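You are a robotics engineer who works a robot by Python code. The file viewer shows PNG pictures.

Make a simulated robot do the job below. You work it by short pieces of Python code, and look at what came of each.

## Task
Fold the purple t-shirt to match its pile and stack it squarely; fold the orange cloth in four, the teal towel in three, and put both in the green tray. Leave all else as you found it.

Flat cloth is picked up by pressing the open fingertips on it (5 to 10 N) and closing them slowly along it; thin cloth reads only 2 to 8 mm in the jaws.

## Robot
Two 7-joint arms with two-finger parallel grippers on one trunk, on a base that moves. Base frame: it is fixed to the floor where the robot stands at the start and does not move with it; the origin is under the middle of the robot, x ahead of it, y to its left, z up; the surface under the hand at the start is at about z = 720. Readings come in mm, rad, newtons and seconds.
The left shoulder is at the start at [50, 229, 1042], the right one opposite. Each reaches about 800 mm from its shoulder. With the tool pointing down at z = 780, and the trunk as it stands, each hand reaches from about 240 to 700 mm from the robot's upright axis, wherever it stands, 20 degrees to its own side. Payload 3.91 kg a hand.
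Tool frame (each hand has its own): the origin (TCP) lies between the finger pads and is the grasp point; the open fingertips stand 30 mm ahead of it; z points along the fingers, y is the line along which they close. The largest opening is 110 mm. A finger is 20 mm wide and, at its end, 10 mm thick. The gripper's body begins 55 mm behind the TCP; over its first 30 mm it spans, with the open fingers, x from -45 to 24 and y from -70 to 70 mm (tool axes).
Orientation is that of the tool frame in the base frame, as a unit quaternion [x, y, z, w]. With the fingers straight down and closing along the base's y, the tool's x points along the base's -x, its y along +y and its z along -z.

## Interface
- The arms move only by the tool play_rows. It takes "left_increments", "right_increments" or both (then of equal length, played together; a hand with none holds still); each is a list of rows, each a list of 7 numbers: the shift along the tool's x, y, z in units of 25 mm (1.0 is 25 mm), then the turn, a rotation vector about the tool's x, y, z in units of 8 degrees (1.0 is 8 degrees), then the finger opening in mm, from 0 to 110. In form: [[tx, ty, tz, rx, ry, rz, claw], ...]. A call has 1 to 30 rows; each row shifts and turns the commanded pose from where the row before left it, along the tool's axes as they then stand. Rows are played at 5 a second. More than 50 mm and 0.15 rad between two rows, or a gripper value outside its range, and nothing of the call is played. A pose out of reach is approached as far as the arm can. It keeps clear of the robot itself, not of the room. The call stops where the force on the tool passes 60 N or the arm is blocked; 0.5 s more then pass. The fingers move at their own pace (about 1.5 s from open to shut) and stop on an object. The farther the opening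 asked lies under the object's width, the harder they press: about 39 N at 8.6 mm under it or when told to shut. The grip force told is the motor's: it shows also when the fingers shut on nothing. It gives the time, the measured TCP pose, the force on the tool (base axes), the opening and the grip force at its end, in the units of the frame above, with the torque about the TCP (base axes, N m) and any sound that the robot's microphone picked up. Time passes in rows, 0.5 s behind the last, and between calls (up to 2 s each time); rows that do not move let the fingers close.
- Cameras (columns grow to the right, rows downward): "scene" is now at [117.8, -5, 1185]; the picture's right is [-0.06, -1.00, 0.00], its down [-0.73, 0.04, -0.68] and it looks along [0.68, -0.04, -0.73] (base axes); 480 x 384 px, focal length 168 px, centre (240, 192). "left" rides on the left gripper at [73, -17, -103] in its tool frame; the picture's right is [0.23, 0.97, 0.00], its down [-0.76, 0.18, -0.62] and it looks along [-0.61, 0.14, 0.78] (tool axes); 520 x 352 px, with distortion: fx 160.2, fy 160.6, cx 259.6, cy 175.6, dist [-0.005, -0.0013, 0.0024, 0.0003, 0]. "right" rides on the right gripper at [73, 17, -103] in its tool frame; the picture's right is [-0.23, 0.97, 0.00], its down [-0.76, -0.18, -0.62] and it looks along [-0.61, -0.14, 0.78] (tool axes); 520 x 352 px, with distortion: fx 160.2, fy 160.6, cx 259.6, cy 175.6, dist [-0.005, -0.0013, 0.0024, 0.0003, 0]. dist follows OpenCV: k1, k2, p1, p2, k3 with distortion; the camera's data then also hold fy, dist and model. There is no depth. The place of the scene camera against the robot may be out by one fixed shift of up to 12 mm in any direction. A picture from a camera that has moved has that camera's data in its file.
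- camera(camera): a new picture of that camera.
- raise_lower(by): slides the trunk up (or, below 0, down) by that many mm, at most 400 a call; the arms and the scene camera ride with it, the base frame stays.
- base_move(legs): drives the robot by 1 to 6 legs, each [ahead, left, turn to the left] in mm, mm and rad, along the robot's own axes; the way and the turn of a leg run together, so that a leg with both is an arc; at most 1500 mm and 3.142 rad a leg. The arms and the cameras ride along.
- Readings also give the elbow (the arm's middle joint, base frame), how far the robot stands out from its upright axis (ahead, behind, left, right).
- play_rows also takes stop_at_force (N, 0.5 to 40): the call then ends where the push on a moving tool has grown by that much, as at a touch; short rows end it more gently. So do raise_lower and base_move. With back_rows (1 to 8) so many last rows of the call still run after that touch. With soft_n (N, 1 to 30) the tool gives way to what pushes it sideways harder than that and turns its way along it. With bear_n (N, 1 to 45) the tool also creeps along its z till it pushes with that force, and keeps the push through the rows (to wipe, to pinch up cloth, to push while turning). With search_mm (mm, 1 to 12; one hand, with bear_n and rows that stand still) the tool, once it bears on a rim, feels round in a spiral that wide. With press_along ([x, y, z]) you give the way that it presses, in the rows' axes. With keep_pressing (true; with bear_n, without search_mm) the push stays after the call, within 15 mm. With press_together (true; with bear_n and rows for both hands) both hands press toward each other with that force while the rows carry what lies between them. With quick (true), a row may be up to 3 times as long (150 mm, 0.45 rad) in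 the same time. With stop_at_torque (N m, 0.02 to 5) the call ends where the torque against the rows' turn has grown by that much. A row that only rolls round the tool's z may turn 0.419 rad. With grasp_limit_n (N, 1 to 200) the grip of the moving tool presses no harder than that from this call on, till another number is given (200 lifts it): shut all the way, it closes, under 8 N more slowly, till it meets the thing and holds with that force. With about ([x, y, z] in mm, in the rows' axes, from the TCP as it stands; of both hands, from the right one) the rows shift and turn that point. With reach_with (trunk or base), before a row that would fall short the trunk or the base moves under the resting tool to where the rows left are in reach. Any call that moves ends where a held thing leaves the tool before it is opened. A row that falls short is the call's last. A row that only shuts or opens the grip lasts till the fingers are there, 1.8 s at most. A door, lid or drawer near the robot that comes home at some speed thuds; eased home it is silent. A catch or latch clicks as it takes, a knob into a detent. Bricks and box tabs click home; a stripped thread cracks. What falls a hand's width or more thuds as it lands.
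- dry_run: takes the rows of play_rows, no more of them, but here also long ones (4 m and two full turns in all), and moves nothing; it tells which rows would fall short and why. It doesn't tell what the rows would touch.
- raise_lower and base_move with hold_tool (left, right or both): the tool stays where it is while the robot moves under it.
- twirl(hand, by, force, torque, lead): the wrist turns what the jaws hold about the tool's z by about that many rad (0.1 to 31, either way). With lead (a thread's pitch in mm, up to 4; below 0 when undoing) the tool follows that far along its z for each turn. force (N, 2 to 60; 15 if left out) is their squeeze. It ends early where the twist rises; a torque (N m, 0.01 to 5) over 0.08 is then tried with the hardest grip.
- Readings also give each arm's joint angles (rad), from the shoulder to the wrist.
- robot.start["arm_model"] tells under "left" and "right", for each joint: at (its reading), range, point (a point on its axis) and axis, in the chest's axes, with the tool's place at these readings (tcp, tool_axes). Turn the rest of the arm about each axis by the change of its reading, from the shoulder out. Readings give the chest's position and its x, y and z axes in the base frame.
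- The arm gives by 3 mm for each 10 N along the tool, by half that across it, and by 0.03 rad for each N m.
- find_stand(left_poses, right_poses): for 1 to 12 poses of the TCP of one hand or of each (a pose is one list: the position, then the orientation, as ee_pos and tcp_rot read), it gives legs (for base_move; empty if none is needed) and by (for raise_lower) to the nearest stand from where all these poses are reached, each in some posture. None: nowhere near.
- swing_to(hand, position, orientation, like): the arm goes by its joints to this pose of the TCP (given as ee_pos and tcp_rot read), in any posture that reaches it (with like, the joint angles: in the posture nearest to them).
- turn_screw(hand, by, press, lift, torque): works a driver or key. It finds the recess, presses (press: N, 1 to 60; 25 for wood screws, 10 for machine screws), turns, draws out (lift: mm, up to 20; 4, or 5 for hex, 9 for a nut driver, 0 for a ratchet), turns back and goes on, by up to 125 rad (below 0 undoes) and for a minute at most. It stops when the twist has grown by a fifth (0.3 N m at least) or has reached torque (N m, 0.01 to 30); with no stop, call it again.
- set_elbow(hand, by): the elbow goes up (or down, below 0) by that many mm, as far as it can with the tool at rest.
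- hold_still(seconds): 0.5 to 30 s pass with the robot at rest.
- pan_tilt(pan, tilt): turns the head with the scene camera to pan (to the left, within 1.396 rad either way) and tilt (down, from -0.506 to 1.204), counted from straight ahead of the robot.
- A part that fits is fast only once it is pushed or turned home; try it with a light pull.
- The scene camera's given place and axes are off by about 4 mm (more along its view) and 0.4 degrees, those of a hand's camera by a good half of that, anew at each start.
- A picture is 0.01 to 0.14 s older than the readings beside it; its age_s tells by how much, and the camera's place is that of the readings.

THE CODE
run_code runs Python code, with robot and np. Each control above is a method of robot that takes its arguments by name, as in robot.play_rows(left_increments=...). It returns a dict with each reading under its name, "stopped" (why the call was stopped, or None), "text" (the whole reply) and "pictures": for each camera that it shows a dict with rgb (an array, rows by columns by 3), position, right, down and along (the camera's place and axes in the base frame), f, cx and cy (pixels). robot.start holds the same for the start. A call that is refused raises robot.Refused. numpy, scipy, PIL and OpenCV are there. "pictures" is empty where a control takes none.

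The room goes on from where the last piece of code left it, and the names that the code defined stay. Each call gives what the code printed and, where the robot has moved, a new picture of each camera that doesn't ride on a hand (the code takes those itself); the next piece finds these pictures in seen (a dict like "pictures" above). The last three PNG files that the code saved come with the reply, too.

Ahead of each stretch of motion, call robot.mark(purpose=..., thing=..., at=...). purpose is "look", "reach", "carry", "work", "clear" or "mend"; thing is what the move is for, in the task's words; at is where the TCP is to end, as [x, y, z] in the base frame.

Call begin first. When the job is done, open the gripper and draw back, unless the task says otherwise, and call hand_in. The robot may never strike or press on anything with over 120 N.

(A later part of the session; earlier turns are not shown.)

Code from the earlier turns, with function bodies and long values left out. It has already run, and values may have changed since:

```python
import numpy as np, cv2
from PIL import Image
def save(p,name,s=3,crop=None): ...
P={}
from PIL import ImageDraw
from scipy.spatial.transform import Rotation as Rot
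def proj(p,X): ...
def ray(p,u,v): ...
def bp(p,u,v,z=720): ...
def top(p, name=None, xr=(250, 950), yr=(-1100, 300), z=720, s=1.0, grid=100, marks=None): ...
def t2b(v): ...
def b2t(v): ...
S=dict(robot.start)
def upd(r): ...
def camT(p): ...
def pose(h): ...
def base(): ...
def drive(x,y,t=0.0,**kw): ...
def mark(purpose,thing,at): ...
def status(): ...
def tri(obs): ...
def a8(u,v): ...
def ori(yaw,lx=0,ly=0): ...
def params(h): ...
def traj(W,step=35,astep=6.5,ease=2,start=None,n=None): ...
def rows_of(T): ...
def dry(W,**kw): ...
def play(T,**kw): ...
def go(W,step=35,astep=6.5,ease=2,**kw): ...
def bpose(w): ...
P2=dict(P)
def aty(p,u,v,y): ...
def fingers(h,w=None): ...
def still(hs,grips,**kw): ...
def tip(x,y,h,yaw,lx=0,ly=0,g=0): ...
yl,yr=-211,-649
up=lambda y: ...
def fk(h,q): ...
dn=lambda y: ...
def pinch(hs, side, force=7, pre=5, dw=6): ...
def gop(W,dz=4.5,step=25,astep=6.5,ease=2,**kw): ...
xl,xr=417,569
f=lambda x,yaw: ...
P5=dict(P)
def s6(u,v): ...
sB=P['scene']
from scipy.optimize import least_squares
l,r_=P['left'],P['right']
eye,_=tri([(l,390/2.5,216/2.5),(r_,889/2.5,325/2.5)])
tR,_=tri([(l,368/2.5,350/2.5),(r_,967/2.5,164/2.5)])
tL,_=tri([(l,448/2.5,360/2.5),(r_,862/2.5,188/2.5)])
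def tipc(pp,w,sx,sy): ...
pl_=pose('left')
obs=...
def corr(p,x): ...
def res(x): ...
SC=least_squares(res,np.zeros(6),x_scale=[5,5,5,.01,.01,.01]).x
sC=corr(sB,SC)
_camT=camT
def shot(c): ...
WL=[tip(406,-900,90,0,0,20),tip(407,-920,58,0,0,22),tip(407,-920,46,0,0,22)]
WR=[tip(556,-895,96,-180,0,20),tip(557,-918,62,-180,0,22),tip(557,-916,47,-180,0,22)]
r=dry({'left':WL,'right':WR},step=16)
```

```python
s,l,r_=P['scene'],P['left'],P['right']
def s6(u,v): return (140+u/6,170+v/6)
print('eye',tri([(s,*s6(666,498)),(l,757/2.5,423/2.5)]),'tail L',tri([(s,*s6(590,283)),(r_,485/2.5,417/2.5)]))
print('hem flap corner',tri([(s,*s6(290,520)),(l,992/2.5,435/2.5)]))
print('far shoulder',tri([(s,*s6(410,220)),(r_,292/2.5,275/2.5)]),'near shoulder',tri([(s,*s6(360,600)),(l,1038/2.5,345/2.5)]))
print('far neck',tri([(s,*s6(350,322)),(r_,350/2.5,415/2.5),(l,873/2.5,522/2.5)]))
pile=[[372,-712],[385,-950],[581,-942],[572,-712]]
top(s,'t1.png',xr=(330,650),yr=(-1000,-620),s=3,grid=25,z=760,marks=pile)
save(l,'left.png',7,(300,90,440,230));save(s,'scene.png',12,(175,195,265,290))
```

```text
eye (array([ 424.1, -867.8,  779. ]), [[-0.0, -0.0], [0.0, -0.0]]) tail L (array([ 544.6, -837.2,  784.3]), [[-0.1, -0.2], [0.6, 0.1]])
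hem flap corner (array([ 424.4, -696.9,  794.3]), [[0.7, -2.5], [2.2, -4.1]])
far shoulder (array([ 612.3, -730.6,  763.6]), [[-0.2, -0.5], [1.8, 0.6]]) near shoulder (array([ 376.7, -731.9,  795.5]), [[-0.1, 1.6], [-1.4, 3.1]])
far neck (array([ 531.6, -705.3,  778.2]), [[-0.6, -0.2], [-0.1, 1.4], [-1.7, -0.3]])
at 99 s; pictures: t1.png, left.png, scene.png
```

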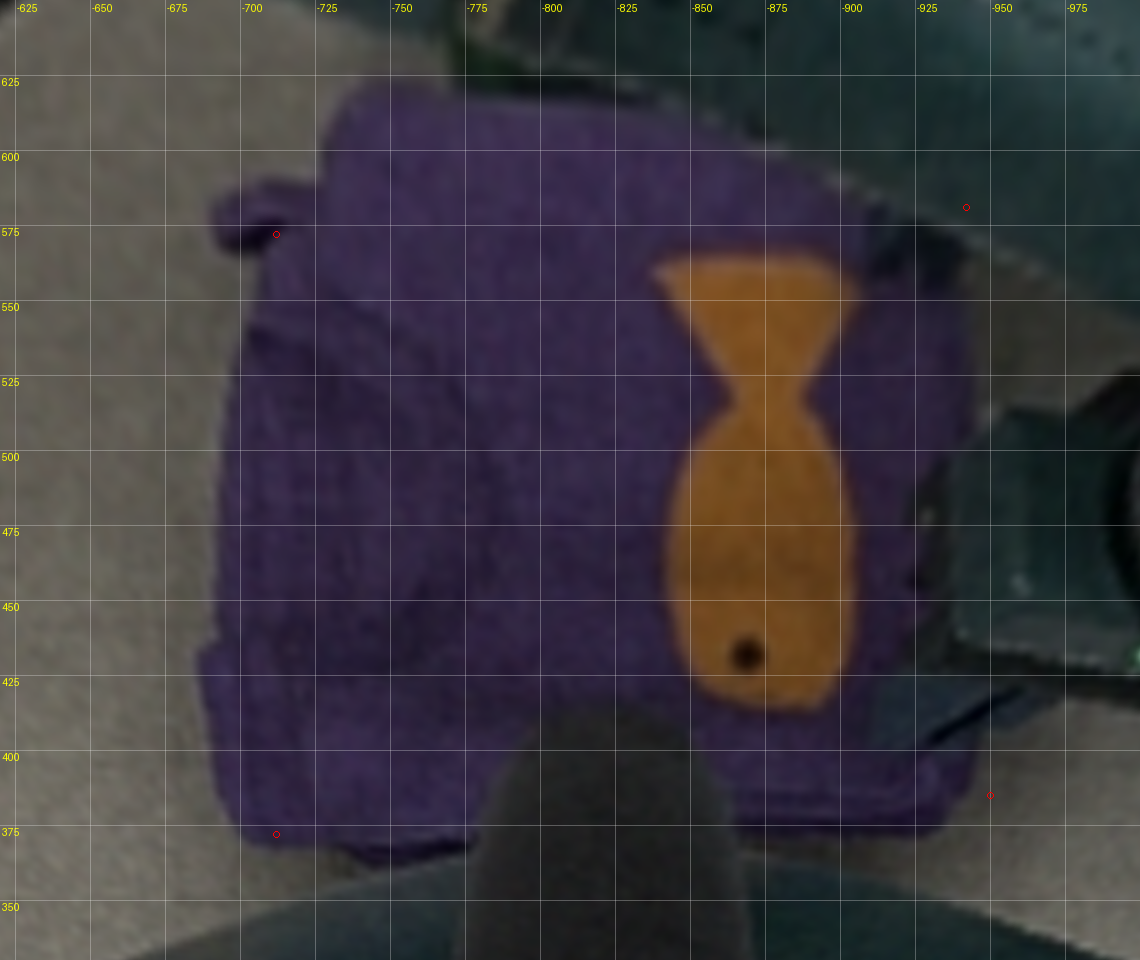

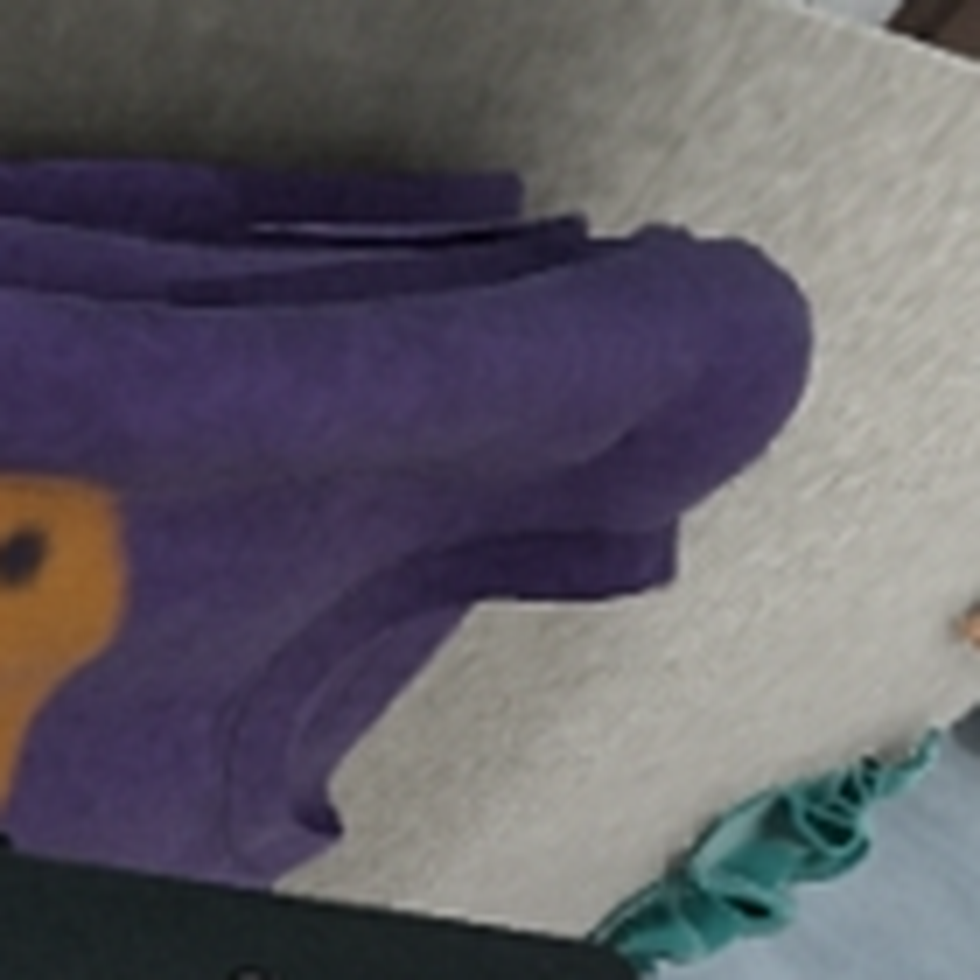

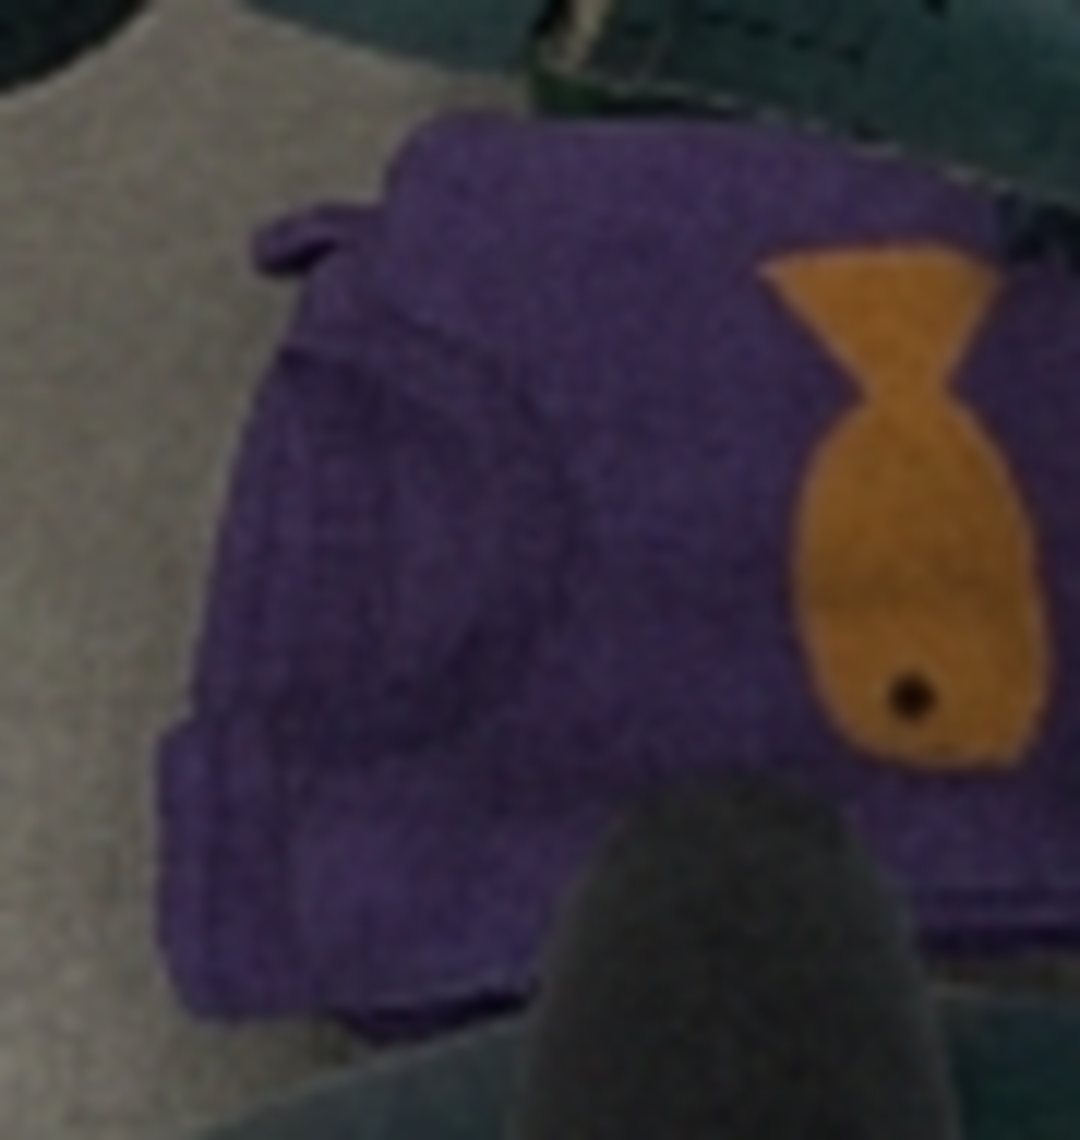

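```python
WL=[tip(406,-926,45,0,0,20,0),tip(406,-938,46,0,0,16,28),tip(406,-958,46,0,0,8,34),tip(406,-968,60,0,0,2,36),tip(406,-955,115,0,0,0,36)]
WR=[tip(555,-924,46,-180,0,20,0),tip(555,-936,47,-180,0,16,28),tip(555,-956,47,-180,0,8,34),tip(555,-966,61,-180,0,2,36),tip(555,-955,115,-180,0,0,36)]
r=dry({'left':WL,'right':WR},step=12)
if 'every row' in r['text']:
    mark('clear','purple t-shirt',[406,-955,867])
    go({'left':WL,'right':WR},step=12)
status(); print(b2t(S['right_elbow']))
for c in('left','right'): shot(c); save(P[c],c+'.png',2.5)
shot('scene');save(P['scene'],'scene.png',6,(140,170,320,300))
```

```text
rows 11 | every row is in reach
left [ 406.1 -955.1  867.8] z [-0.  0. -1.] y [-0.  1.  0.] F [-0.1  0.1  0.2] w 34.8 gf 0.0 q [ 1.57 -0.14 -1.71  1.7   1.55 -1.44  1.84]
right [ 554.7 -954.5  866.7] z [ 0. -0. -1.] y [ 0. -1.  0.] F [ 0.2 -0.1  0.2] w 34.4 gf 0.2 q [ 1.4   0.63 -1.5   1.81 -1.72  1.57  1.18]
base [ 1.10344e+02 -8.34149e+02 -4.00000e-03] chest [260.3, -794.9, 1102.8] clock 102.0
[  421.53020347 -1223.40177275  1058.9       ]
at 102 s; pictures: scene, left.png, right.png, scene.png
```

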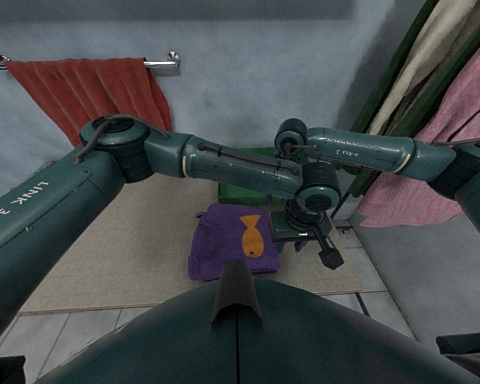

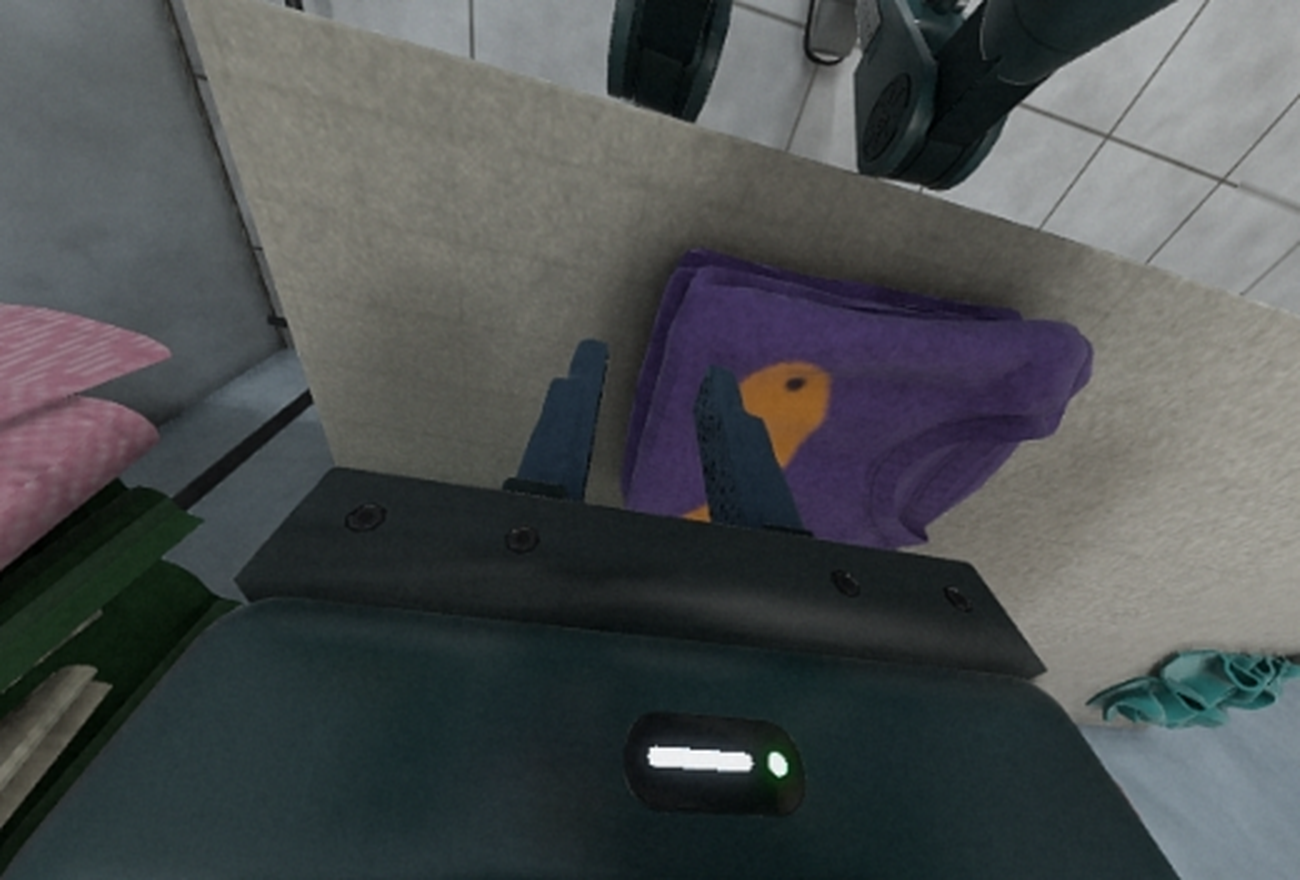

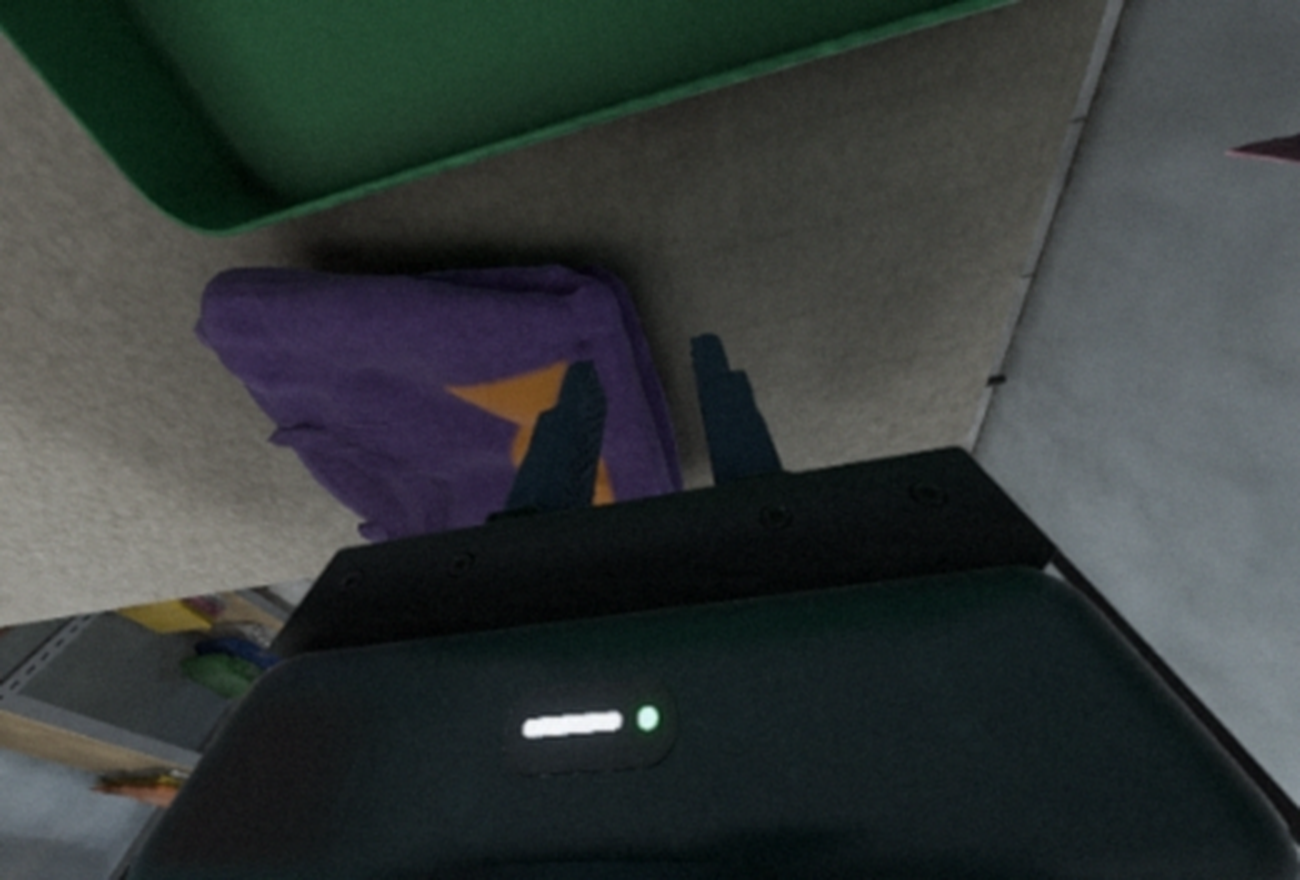

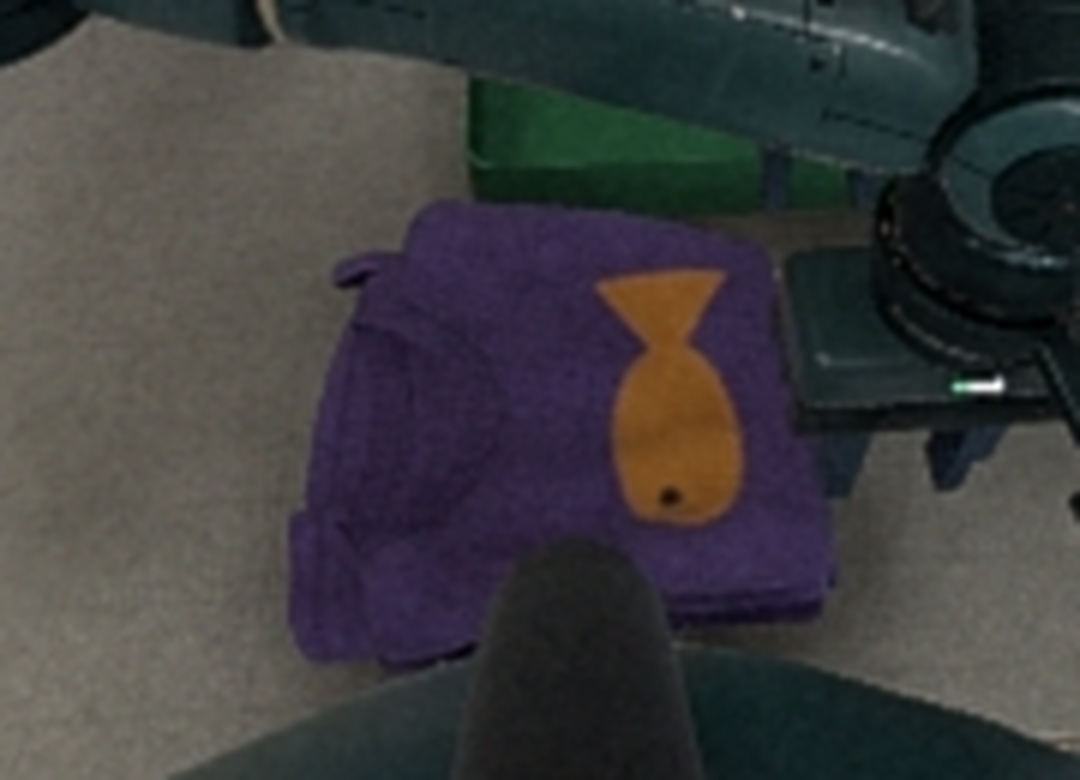

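```python
WL=[tip(400,-850,128,0,0,0,36),tip(398,-725,125,0,0,0,36)]
WR=[tip(570,-850,128,-180,0,0,36),tip(590,-735,125,-180,0,0,36)]
r=dry({'left':WL,'right':WR})
if 'every row' in r['text']:
    mark('work','purple t-shirt',[398,-725,800])
    go({'left':WL,'right':WR})
P6=dict(P)
for c in('left','right'): shot(c); save(P[c],c+'.png',5,(120,20,400,230))
shot('scene');save(P['scene'],'scene.png',6,(140,170,320,300))
```

```text
rows 9 | every row is in reach
at 104 s; pictures: scene, left.png, right.png, scene.png
```

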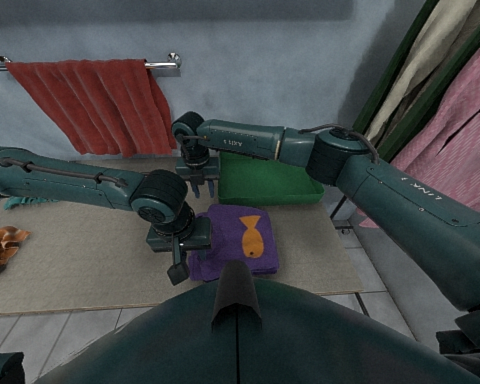

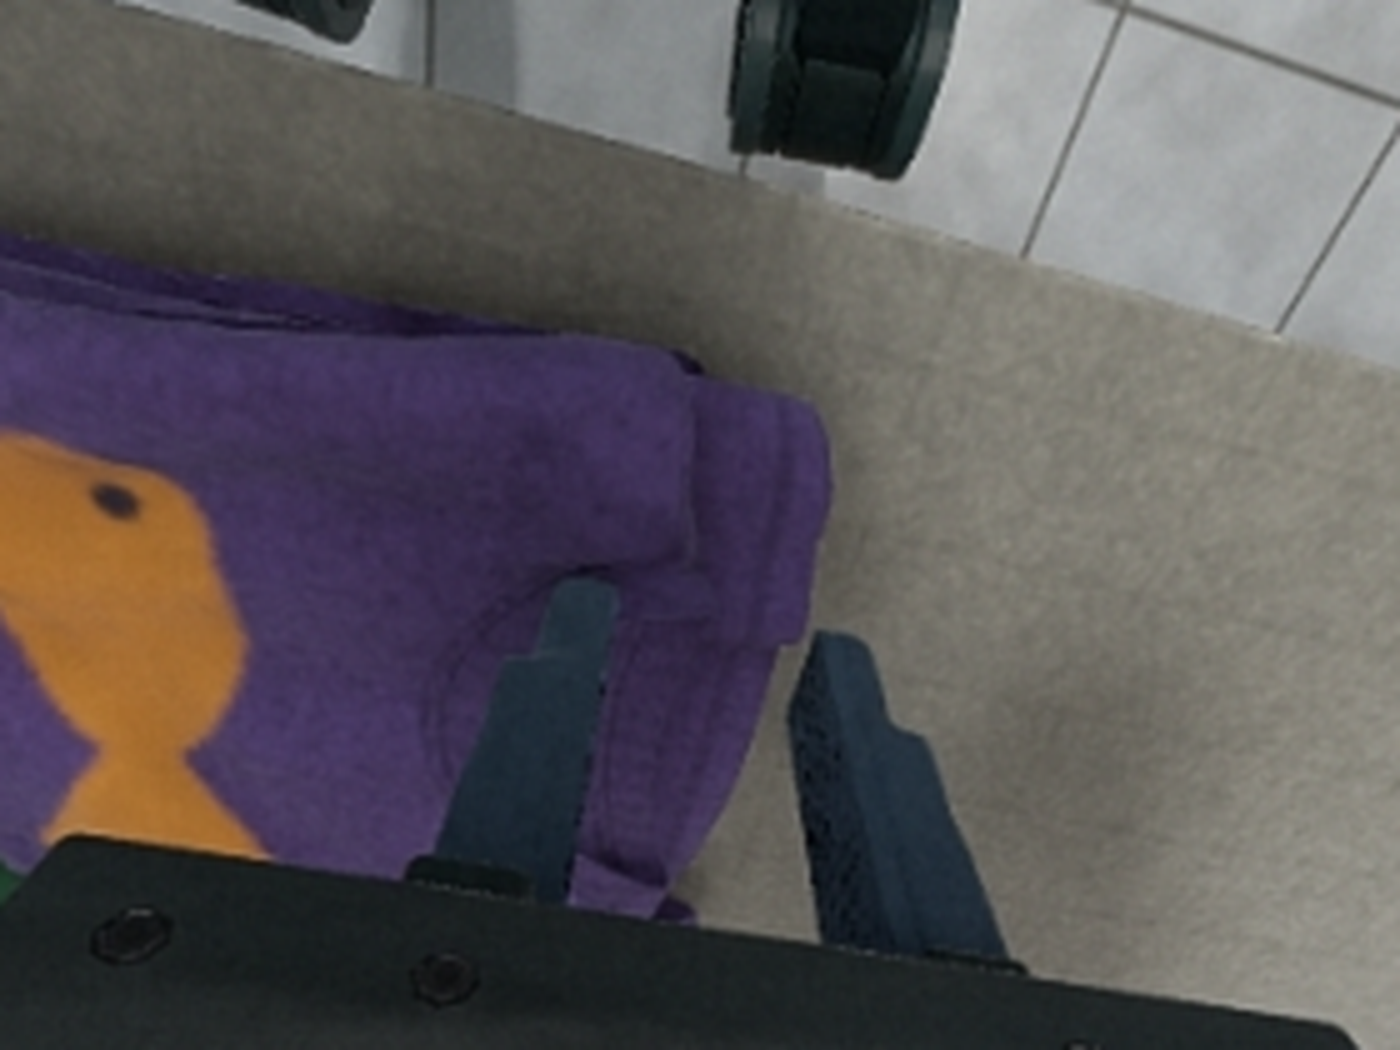

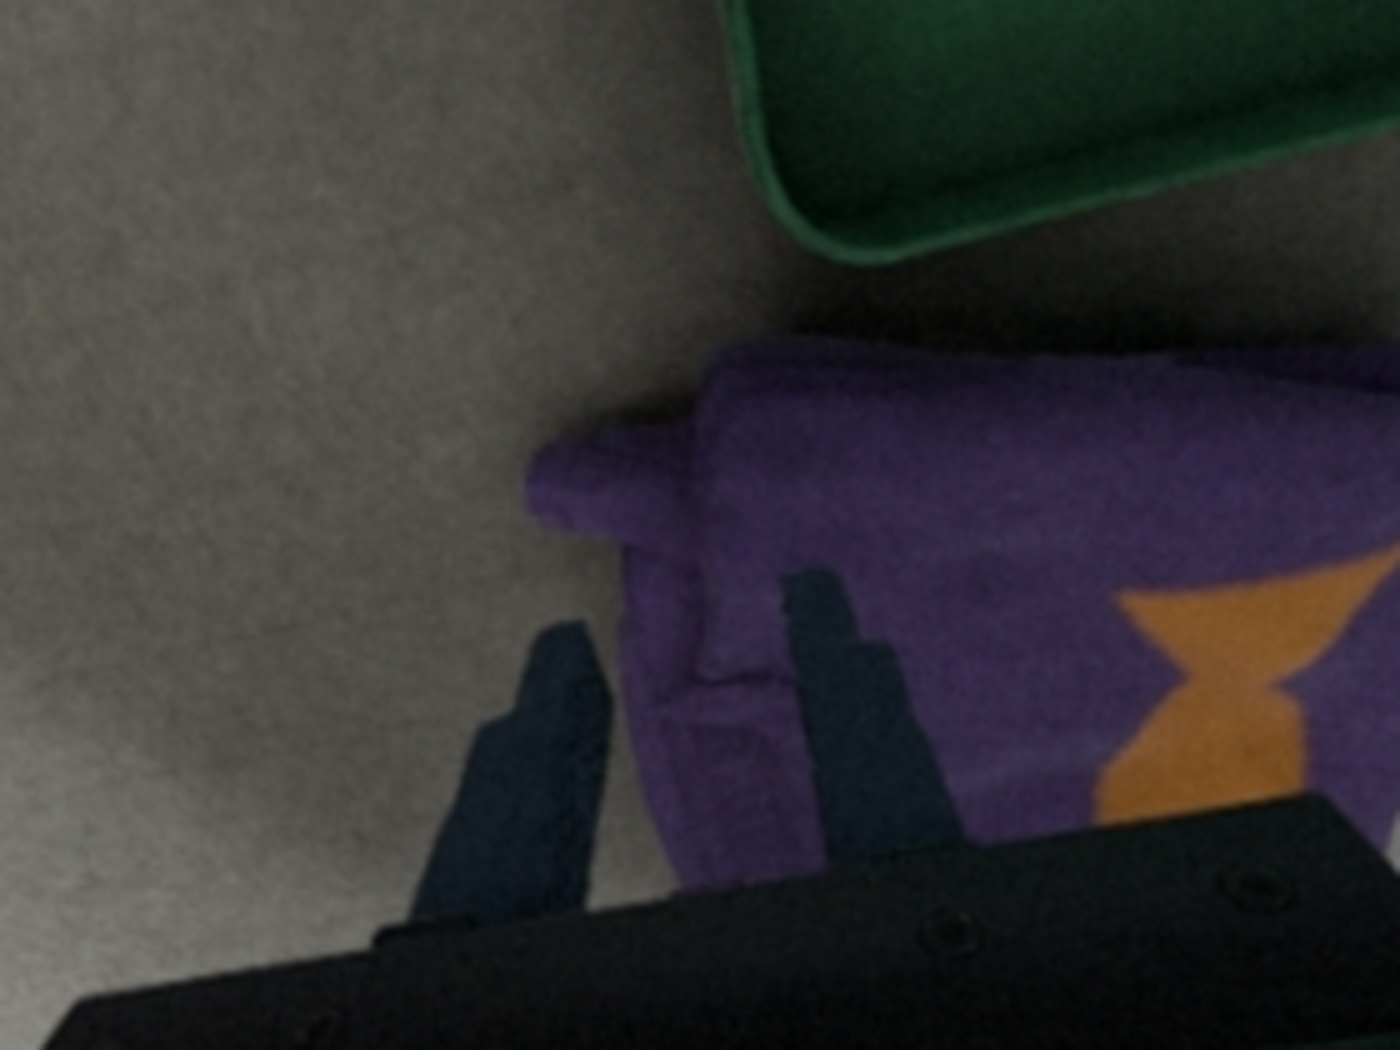

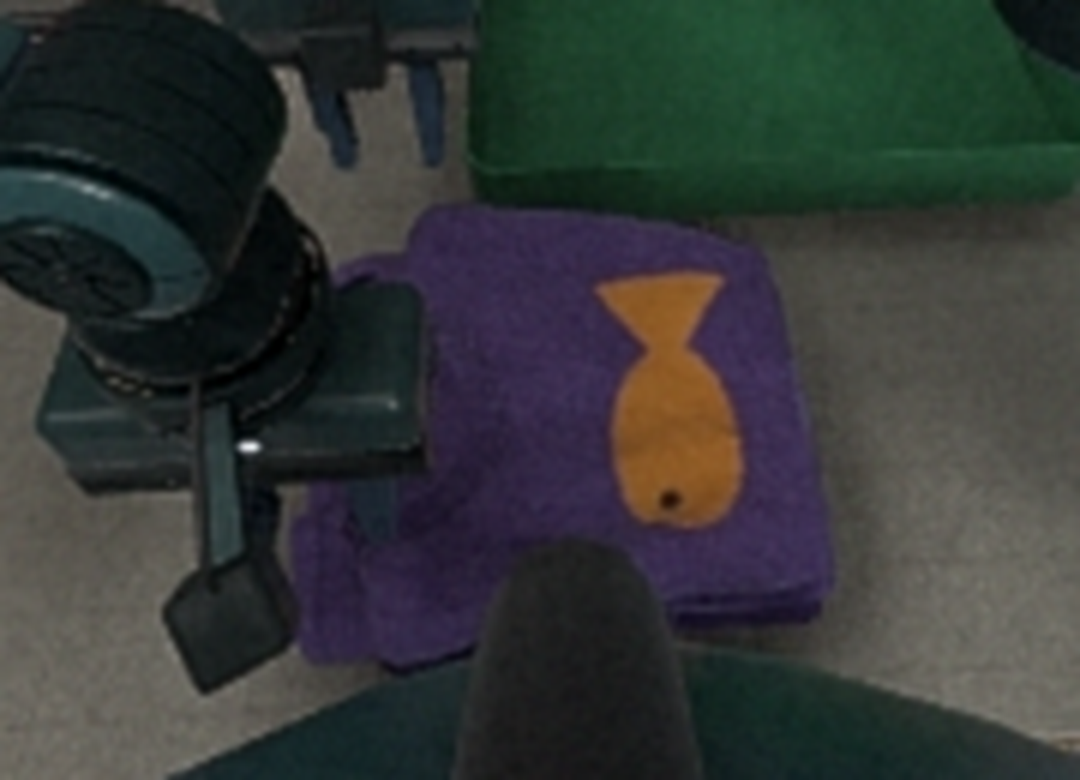

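```python
P7=dict(P)
l,r_,s=P7['left'],P7['right'],P6['scene']
def h5(u,v): return (120+u/5,20+v/5)
print('far shoulder',tri([(r_,*h5(712,378)),(P6['right'],208/2.5,285/2.5),(s,*s6(418,218))]))
print('far hem',tri([(r_,*h5(528,485)),(s,*s6(335,272))]))
print('near hem',tri([(l,*h5(815,410)),(s,*s6(303,655))]))
print('near hem flap corner',tri([(l,*h5(800,643)),(s,*s6(292,515))]))
print('near neck',tri([(l,*h5(718,620)),(P6['left'],1030/2.5,440/2.5)]))
print('near shoulder',tri([(l,*h5(690,420)),(P6['left'],1088/2.5,345/2.5)]))
print('far neck',tri([(l,*h5(665,890)),(P6['left'],929/2.5,543/2.5),(P6['right'],270/2.5,440/2.5),(r_,*h5(660,712))]))
print('eye',tri([(l,*h5(115,500)),(P6['left'],795/2.5,384/2.5)]))
print('tailL',tri([(r_,*h5(1113,592)),(P6['right'],446/2.5,388/2.5)]))
top(s,'t1.png',xr=(330,650),yr=(-1000,-620),s=3,grid=25,z=770,marks=pile)
top(l,'t2.png',xr=(330,650),yr=(-1000,-620),s=3,grid=25,z=770,marks=pile)
top(r_,'t3.png',xr=(330,650),yr=(-1000,-620),s=3,grid=25,z=770,marks=pile)
```

```text
far shoulder (array([ 616.6, -739.9,  760.4]), [[-4.3, 2.5], [2.7, 0.1], [1.2, -0.8]])
far hem (array([ 595.8, -682.8,  732.8]), [[-0.4, 0.1], [0.2, 0.0]])
near hem (array([ 370.3, -700.8,  758.5]), [[-0.3, 0.2], [-0.1, 0.1]])
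near hem flap corner (array([ 435.8, -684.6,  756.7]), [[-0.6, -0.6], [-0.4, -0.2]])
near neck (array([ 424.6, -713.5,  781.2]), [[-0.3, 1.4], [0.5, -1.2]])
near shoulder (array([ 370.6, -732.6,  782. ]), [[0.5, -2.9], [-1.4, 2.4]])
far neck (array([ 532.2, -707.2,  777.2]), [[-0.7, -0.5], [-2.2, -0.5], [-1.0, 0.5], [-1.8, 1.6]])
eye (array([ 424.6, -868.2,  779.6]), [[0.0, -0.1], [-0.0, 0.0]])
tailL (array([ 545. , -839.7,  782. ]), [[0.0, 1.4], [-0.3, -1.4]])
at 104 s; pictures: t1.png, t2.png, t3.png
```

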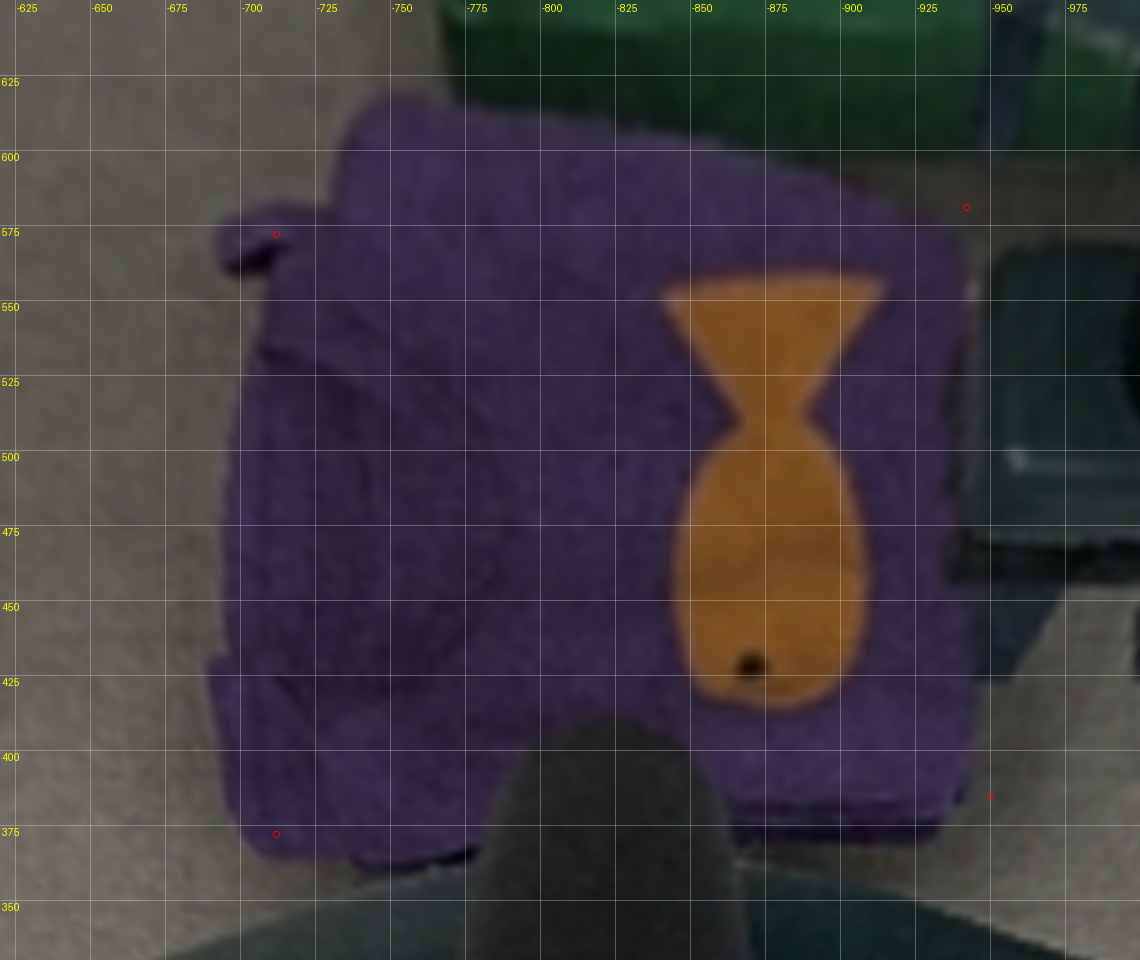

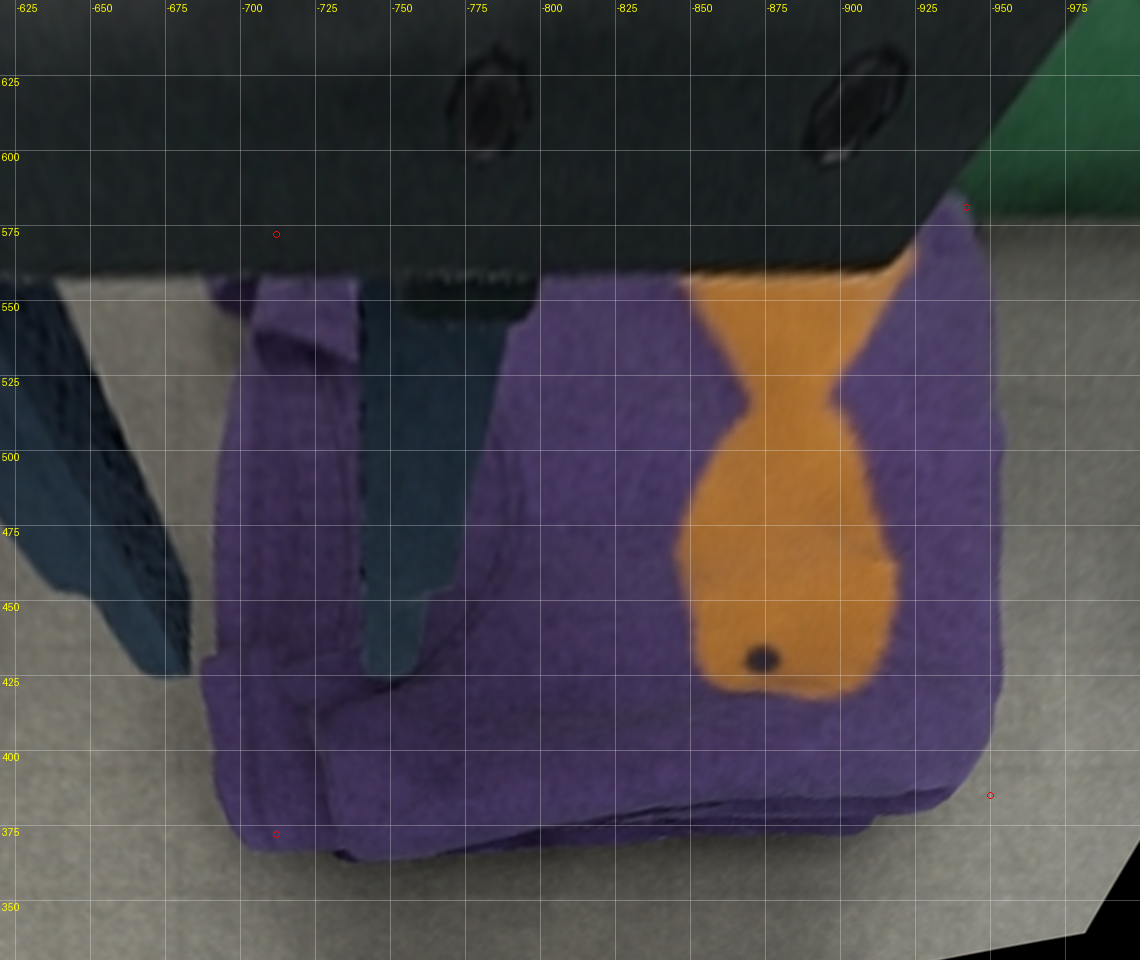

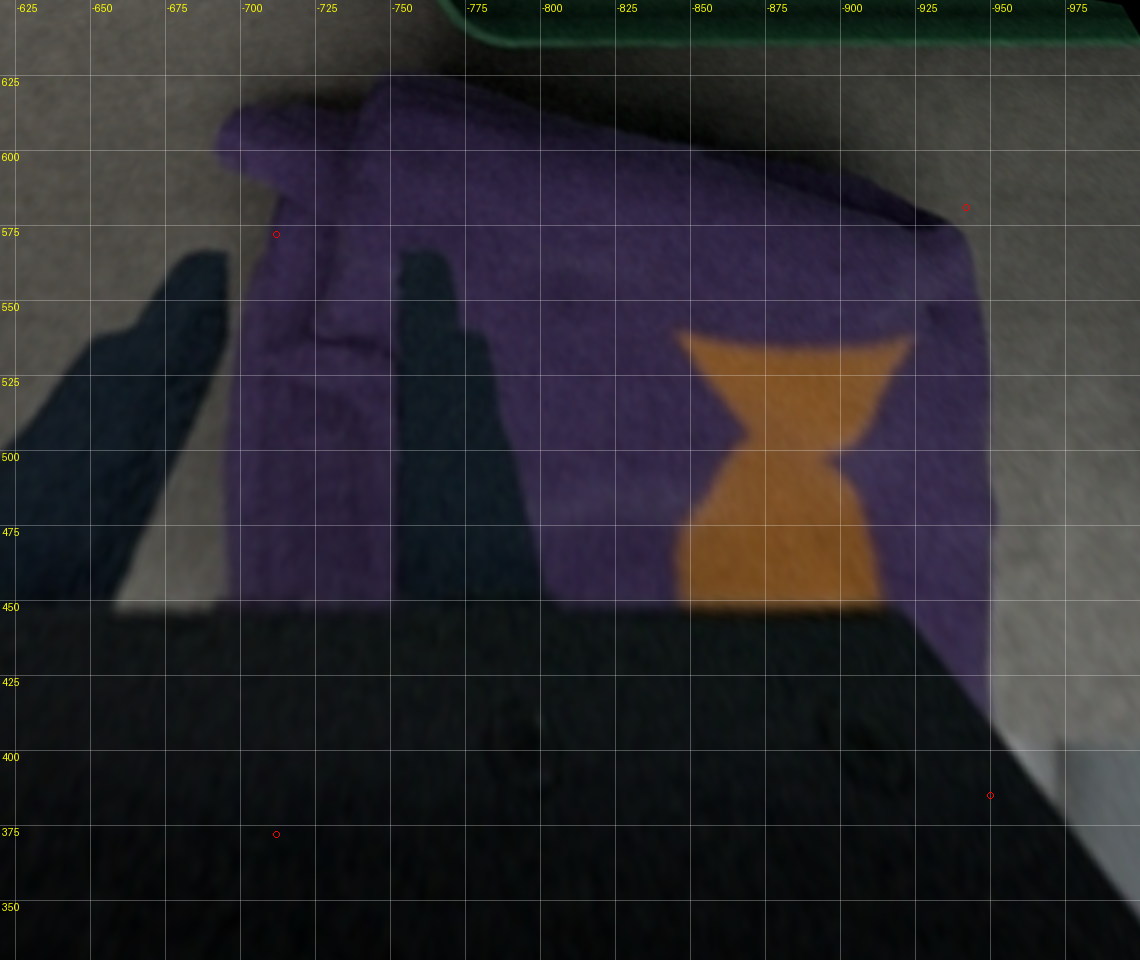

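```python
from scipy import ndimage as ndi
import matplotlib; matplotlib.use('Agg'); import matplotlib.pyplot as plt
def sweep(views,xr,yr,zs,s=1.0,win=13,maskf=None):
    G=[]
    for p in views:
        q=dict(p); g=p['rgb'].astype(np.float32); g=np.log(g.sum(2)+10)
        m=maskf(p['rgb']).astype(np.float32) if maskf else np.ones_like(g)
        q['rgb']=np.dstack([g,m,m]); G.append(q)
    C=[]
    for z in zs:
        T=[top(q,None,xr,yr,z,s) for q in G]; A=[]
        for t in T:
            a=cv2.GaussianBlur(t[...,0],(0,0),0.9*s); a=a-cv2.GaussianBlur(a,(0,0),4*s); A.append((a,t[...,1]>0.9))
        num=0;den=0
        for i in range(len(A)):
            for j in range(i):
                (a,ma),(b,mb)=A[i],A[j]; m=(ma&mb).astype(np.float32); f=lambda v:cv2.GaussianBlur(v*m,(0,0),win*s/2.5)
                w=f(np.ones_like(m)); num=num+w*f(a*b)/np.sqrt(f(a*a)*f(b*b)+1e-12); den=den+w
        C.append(num/(den+0.15))
    C=np.array(C); return np.array(zs)[C.argmax(0)],C.max(0)
purple=lambda im:(lambda g:(g[...,2]>g[...,1]*1.25)&(g[...,0]>g[...,1]*1.02)|(g[...,0]>g[...,2]*1.8))(cv2.GaussianBlur(im.astype(np.float32),(0,0),1))
xr=(340,640);yr=(-970,-660)
Z,C=sweep([P6['left'],P7['left'],P6['right'],P7['right']],xr,yr,np.arange(724,820,1.5),maskf=purple,win=16)
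plt.figure(figsize=(11,9));plt.imshow(np.where(C>0.25,Z,np.nan),extent=[yr[1],yr[0],xr[0],xr[1]],cmap='turbo',vmin=730,vmax=810);plt.colorbar();plt.savefig('h.png',dpi=90);plt.close()
print('table right edge',bp(P6['left'],200/2.5,20/2.5,722),bp(P6['left'],330/2.5,465/2.5,722),bp(P6['right'],1110/2.5,5/2.5,722),bp(P6['right'],972/2.5,440/2.5,722))
print('pink',tri([(P6['left'],171/2.5,355/2.5),(P6['right'],1228/2.5,152/2.5)]))
print('tray corner',tri([(P7['right'],*h5(860,262)),(P6['right'],215/2.5,234/2.5)]))
```

```text
Traceback (most recent call last):
  File "code47", line 3, in <module>
    import matplotlib; matplotlib.use('Agg'); import matplotlib.pyplot as plt
    ^^^^^^^^^^^^^^^^^
ModuleNotFoundError: No module named 'matplotlib'
at 104 s; pictures: none, as the robot has not moved
```

```python
def sweep(views,xr,yr,zs,s=1.0,win=13,maskf=None):
    G=[]
    for p in views:
        q=dict(p); g=p['rgb'].astype(np.float32); g=np.log(g.sum(2)+10)
        m=maskf(p['rgb']).astype(np.float32) if maskf else np.ones_like(g)
        q['rgb']=np.dstack([g,m,m]); G.append(q)
    C=[]
    for z in zs:
        T=[top(q,None,xr,yr,z,s) for q in G]; A=[]
        for t in T:
            a=cv2.GaussianBlur(t[...,0],(0,0),0.9*s); a=a-cv2.GaussianBlur(a,(0,0),4*s); A.append((a,t[...,1]>0.9))
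        num=0;den=0
        for i in range(len(A)):
            for j in range(i):
                (a,ma),(b,mb)=A[i],A[j]; m=(ma&mb).astype(np.float32); f=lambda v:cv2.GaussianBlur(v*m,(0,0),win*s/2.5)
                w=f(np.ones_like(m)); num=num+w*f(a*b)/np.sqrt(f(a*a)*f(b*b)+1e-12); den=den+w
        C.append(num/(den+0.15))
    C=np.array(C); return np.array(zs)[C.argmax(0)],C.max(0)
def showZ(Z,C,xr,yr,name,lo,hi,k=3,th=0.25,st=20):
    im=cv2.applyColorMap(np.clip((Z-lo)/(hi-lo)*255,0,255).astype(np.uint8),cv2.COLORMAP_TURBO)[...,::-1].copy(); im[C<th]=40
    im=Image.fromarray(im).resize((Z.shape[1]*k,Z.shape[0]*k),Image.NEAREST); d=ImageDraw.Draw(im)
    for i in range(0,Z.shape[0],st):
        d.text((0,i*k),str(xr[1]-i),fill=(255,255,255))
        for j in range(st,Z.shape[1],st):
            if i==0: d.text((j*k-10,0),str(yr[1]-j),fill=(255,255,255))
            elif C[i,j]>th: d.text((j*k-8,i*k-4),str(int(Z[i,j])),fill=(0,0,0))
    im.save(name)
purple=lambda im:(lambda g:(g[...,2]>g[...,1]*1.25)&(g[...,0]>g[...,1]*1.02)|(g[...,0]>g[...,2]*1.8))(cv2.GaussianBlur(im.astype(np.float32),(0,0),1))
xr=(340,640);yr=(-970,-660)
Z,C=sweep([P6['left'],P7['left'],P6['right'],P7['right']],xr,yr,np.arange(724,820,1.5),maskf=purple,win=16)
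showZ(Z,C,xr,yr,'h.png',730,810)
print('table right edge',bp(P6['left'],200/2.5,20/2.5,722),bp(P6['left'],330/2.5,465/2.5,722),bp(P6['right'],1110/2.5,5/2.5,722),bp(P6['right'],972/2.5,440/2.5,722))
print('pink',tri([(P6['left'],171/2.5,355/2.5),(P6['right'],1228/2.5,152/2.5)]))
print('tray corner',tri([(P7['right'],*h5(860,262)),(P6['right'],215/2.5,234/2.5)]))
```

```text
table right edge [  340.47366619 -1172.10547163   722.        ] [  611.16207374 -1180.50597556   722.        ] [  624.32296898 -1175.30179219   722.        ] [  377.30542379 -1177.38864274   722.        ]
pink (array([  544.7, -1289.2,   697.2]), [[0.8, -0.2], [1.3, -0.1]])
tray corner (array([ 636.4, -781.7,  780.6]), [[-0.0, 1.0], [-0.6, -1.0]])
at 104 s; pictures: h.png
```

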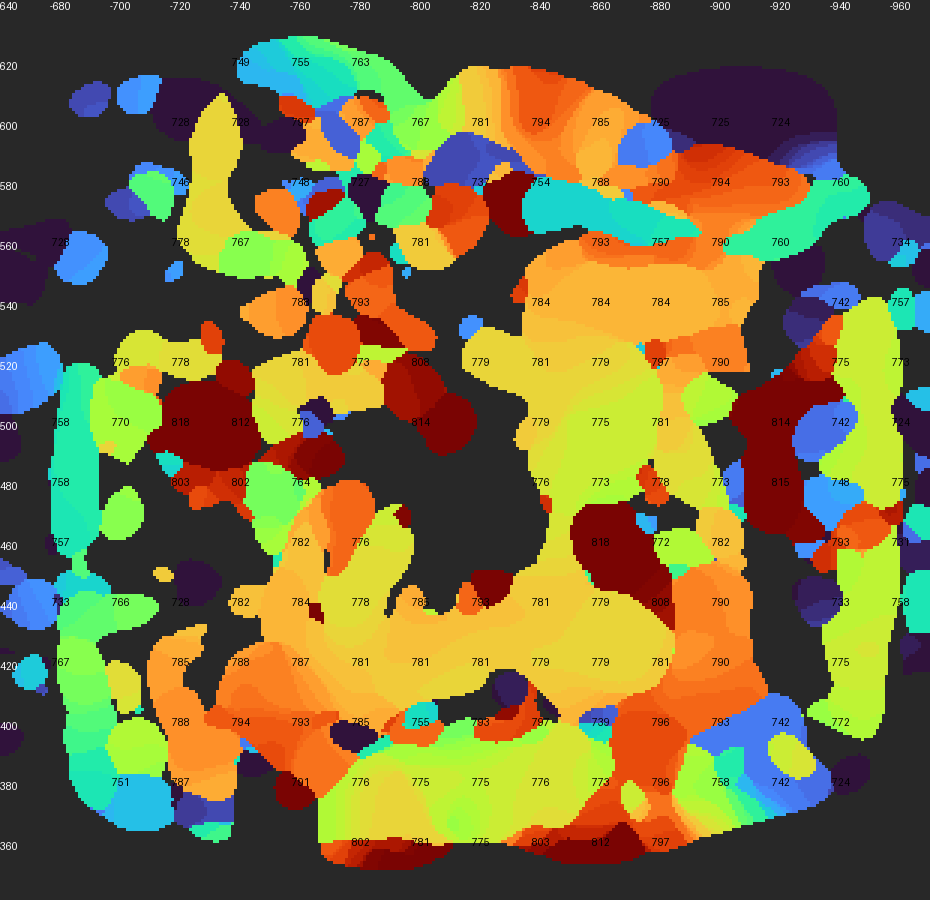

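```python
WL=[tip(402,-737,85,0,0,0,50),tip(402,-738,47,0,0,0,50)]
WR=[tip(566,-737,85,-180,0,0,52),tip(563,-737,40,-180,0,0,52)]
r=dry({'left':WL,'right':WR},step=16)
if 'every row' in r['text']:
    mark('mend','purple t-shirt',[402,-738,799])
    go({'left':WL,'right':WR},step=16)
status()
for c in('left','right'): shot(c); save(P[c],c+'.png',5,(120,20,400,230))
```

```text
rows 8 | every row is in reach
left [ 401.8 -738.7  799.9] z [ 0.  0. -1.] y [-0.  1.  0.] F [-0.4  0.2  0.4] w 50.9 gf 0.0 q [ 1.47  0.56 -1.91  2.25  1.25 -1.32  1.74]
right [ 562.7 -738.   792.5] z [-0.  0. -1.] y [ 0. -1. -0.] F [0.2 0.1 0.6] w 51.8 gf 0.0 q [ 1.31 -0.07 -1.63  1.19 -1.79  1.44  1.28]
base [ 1.10362e+02 -8.34051e+02 -4.00000e-03] chest [260.4, -794.8, 1104.3] clock 106.7
at 107 s; pictures: scene, left.png, right.png
```

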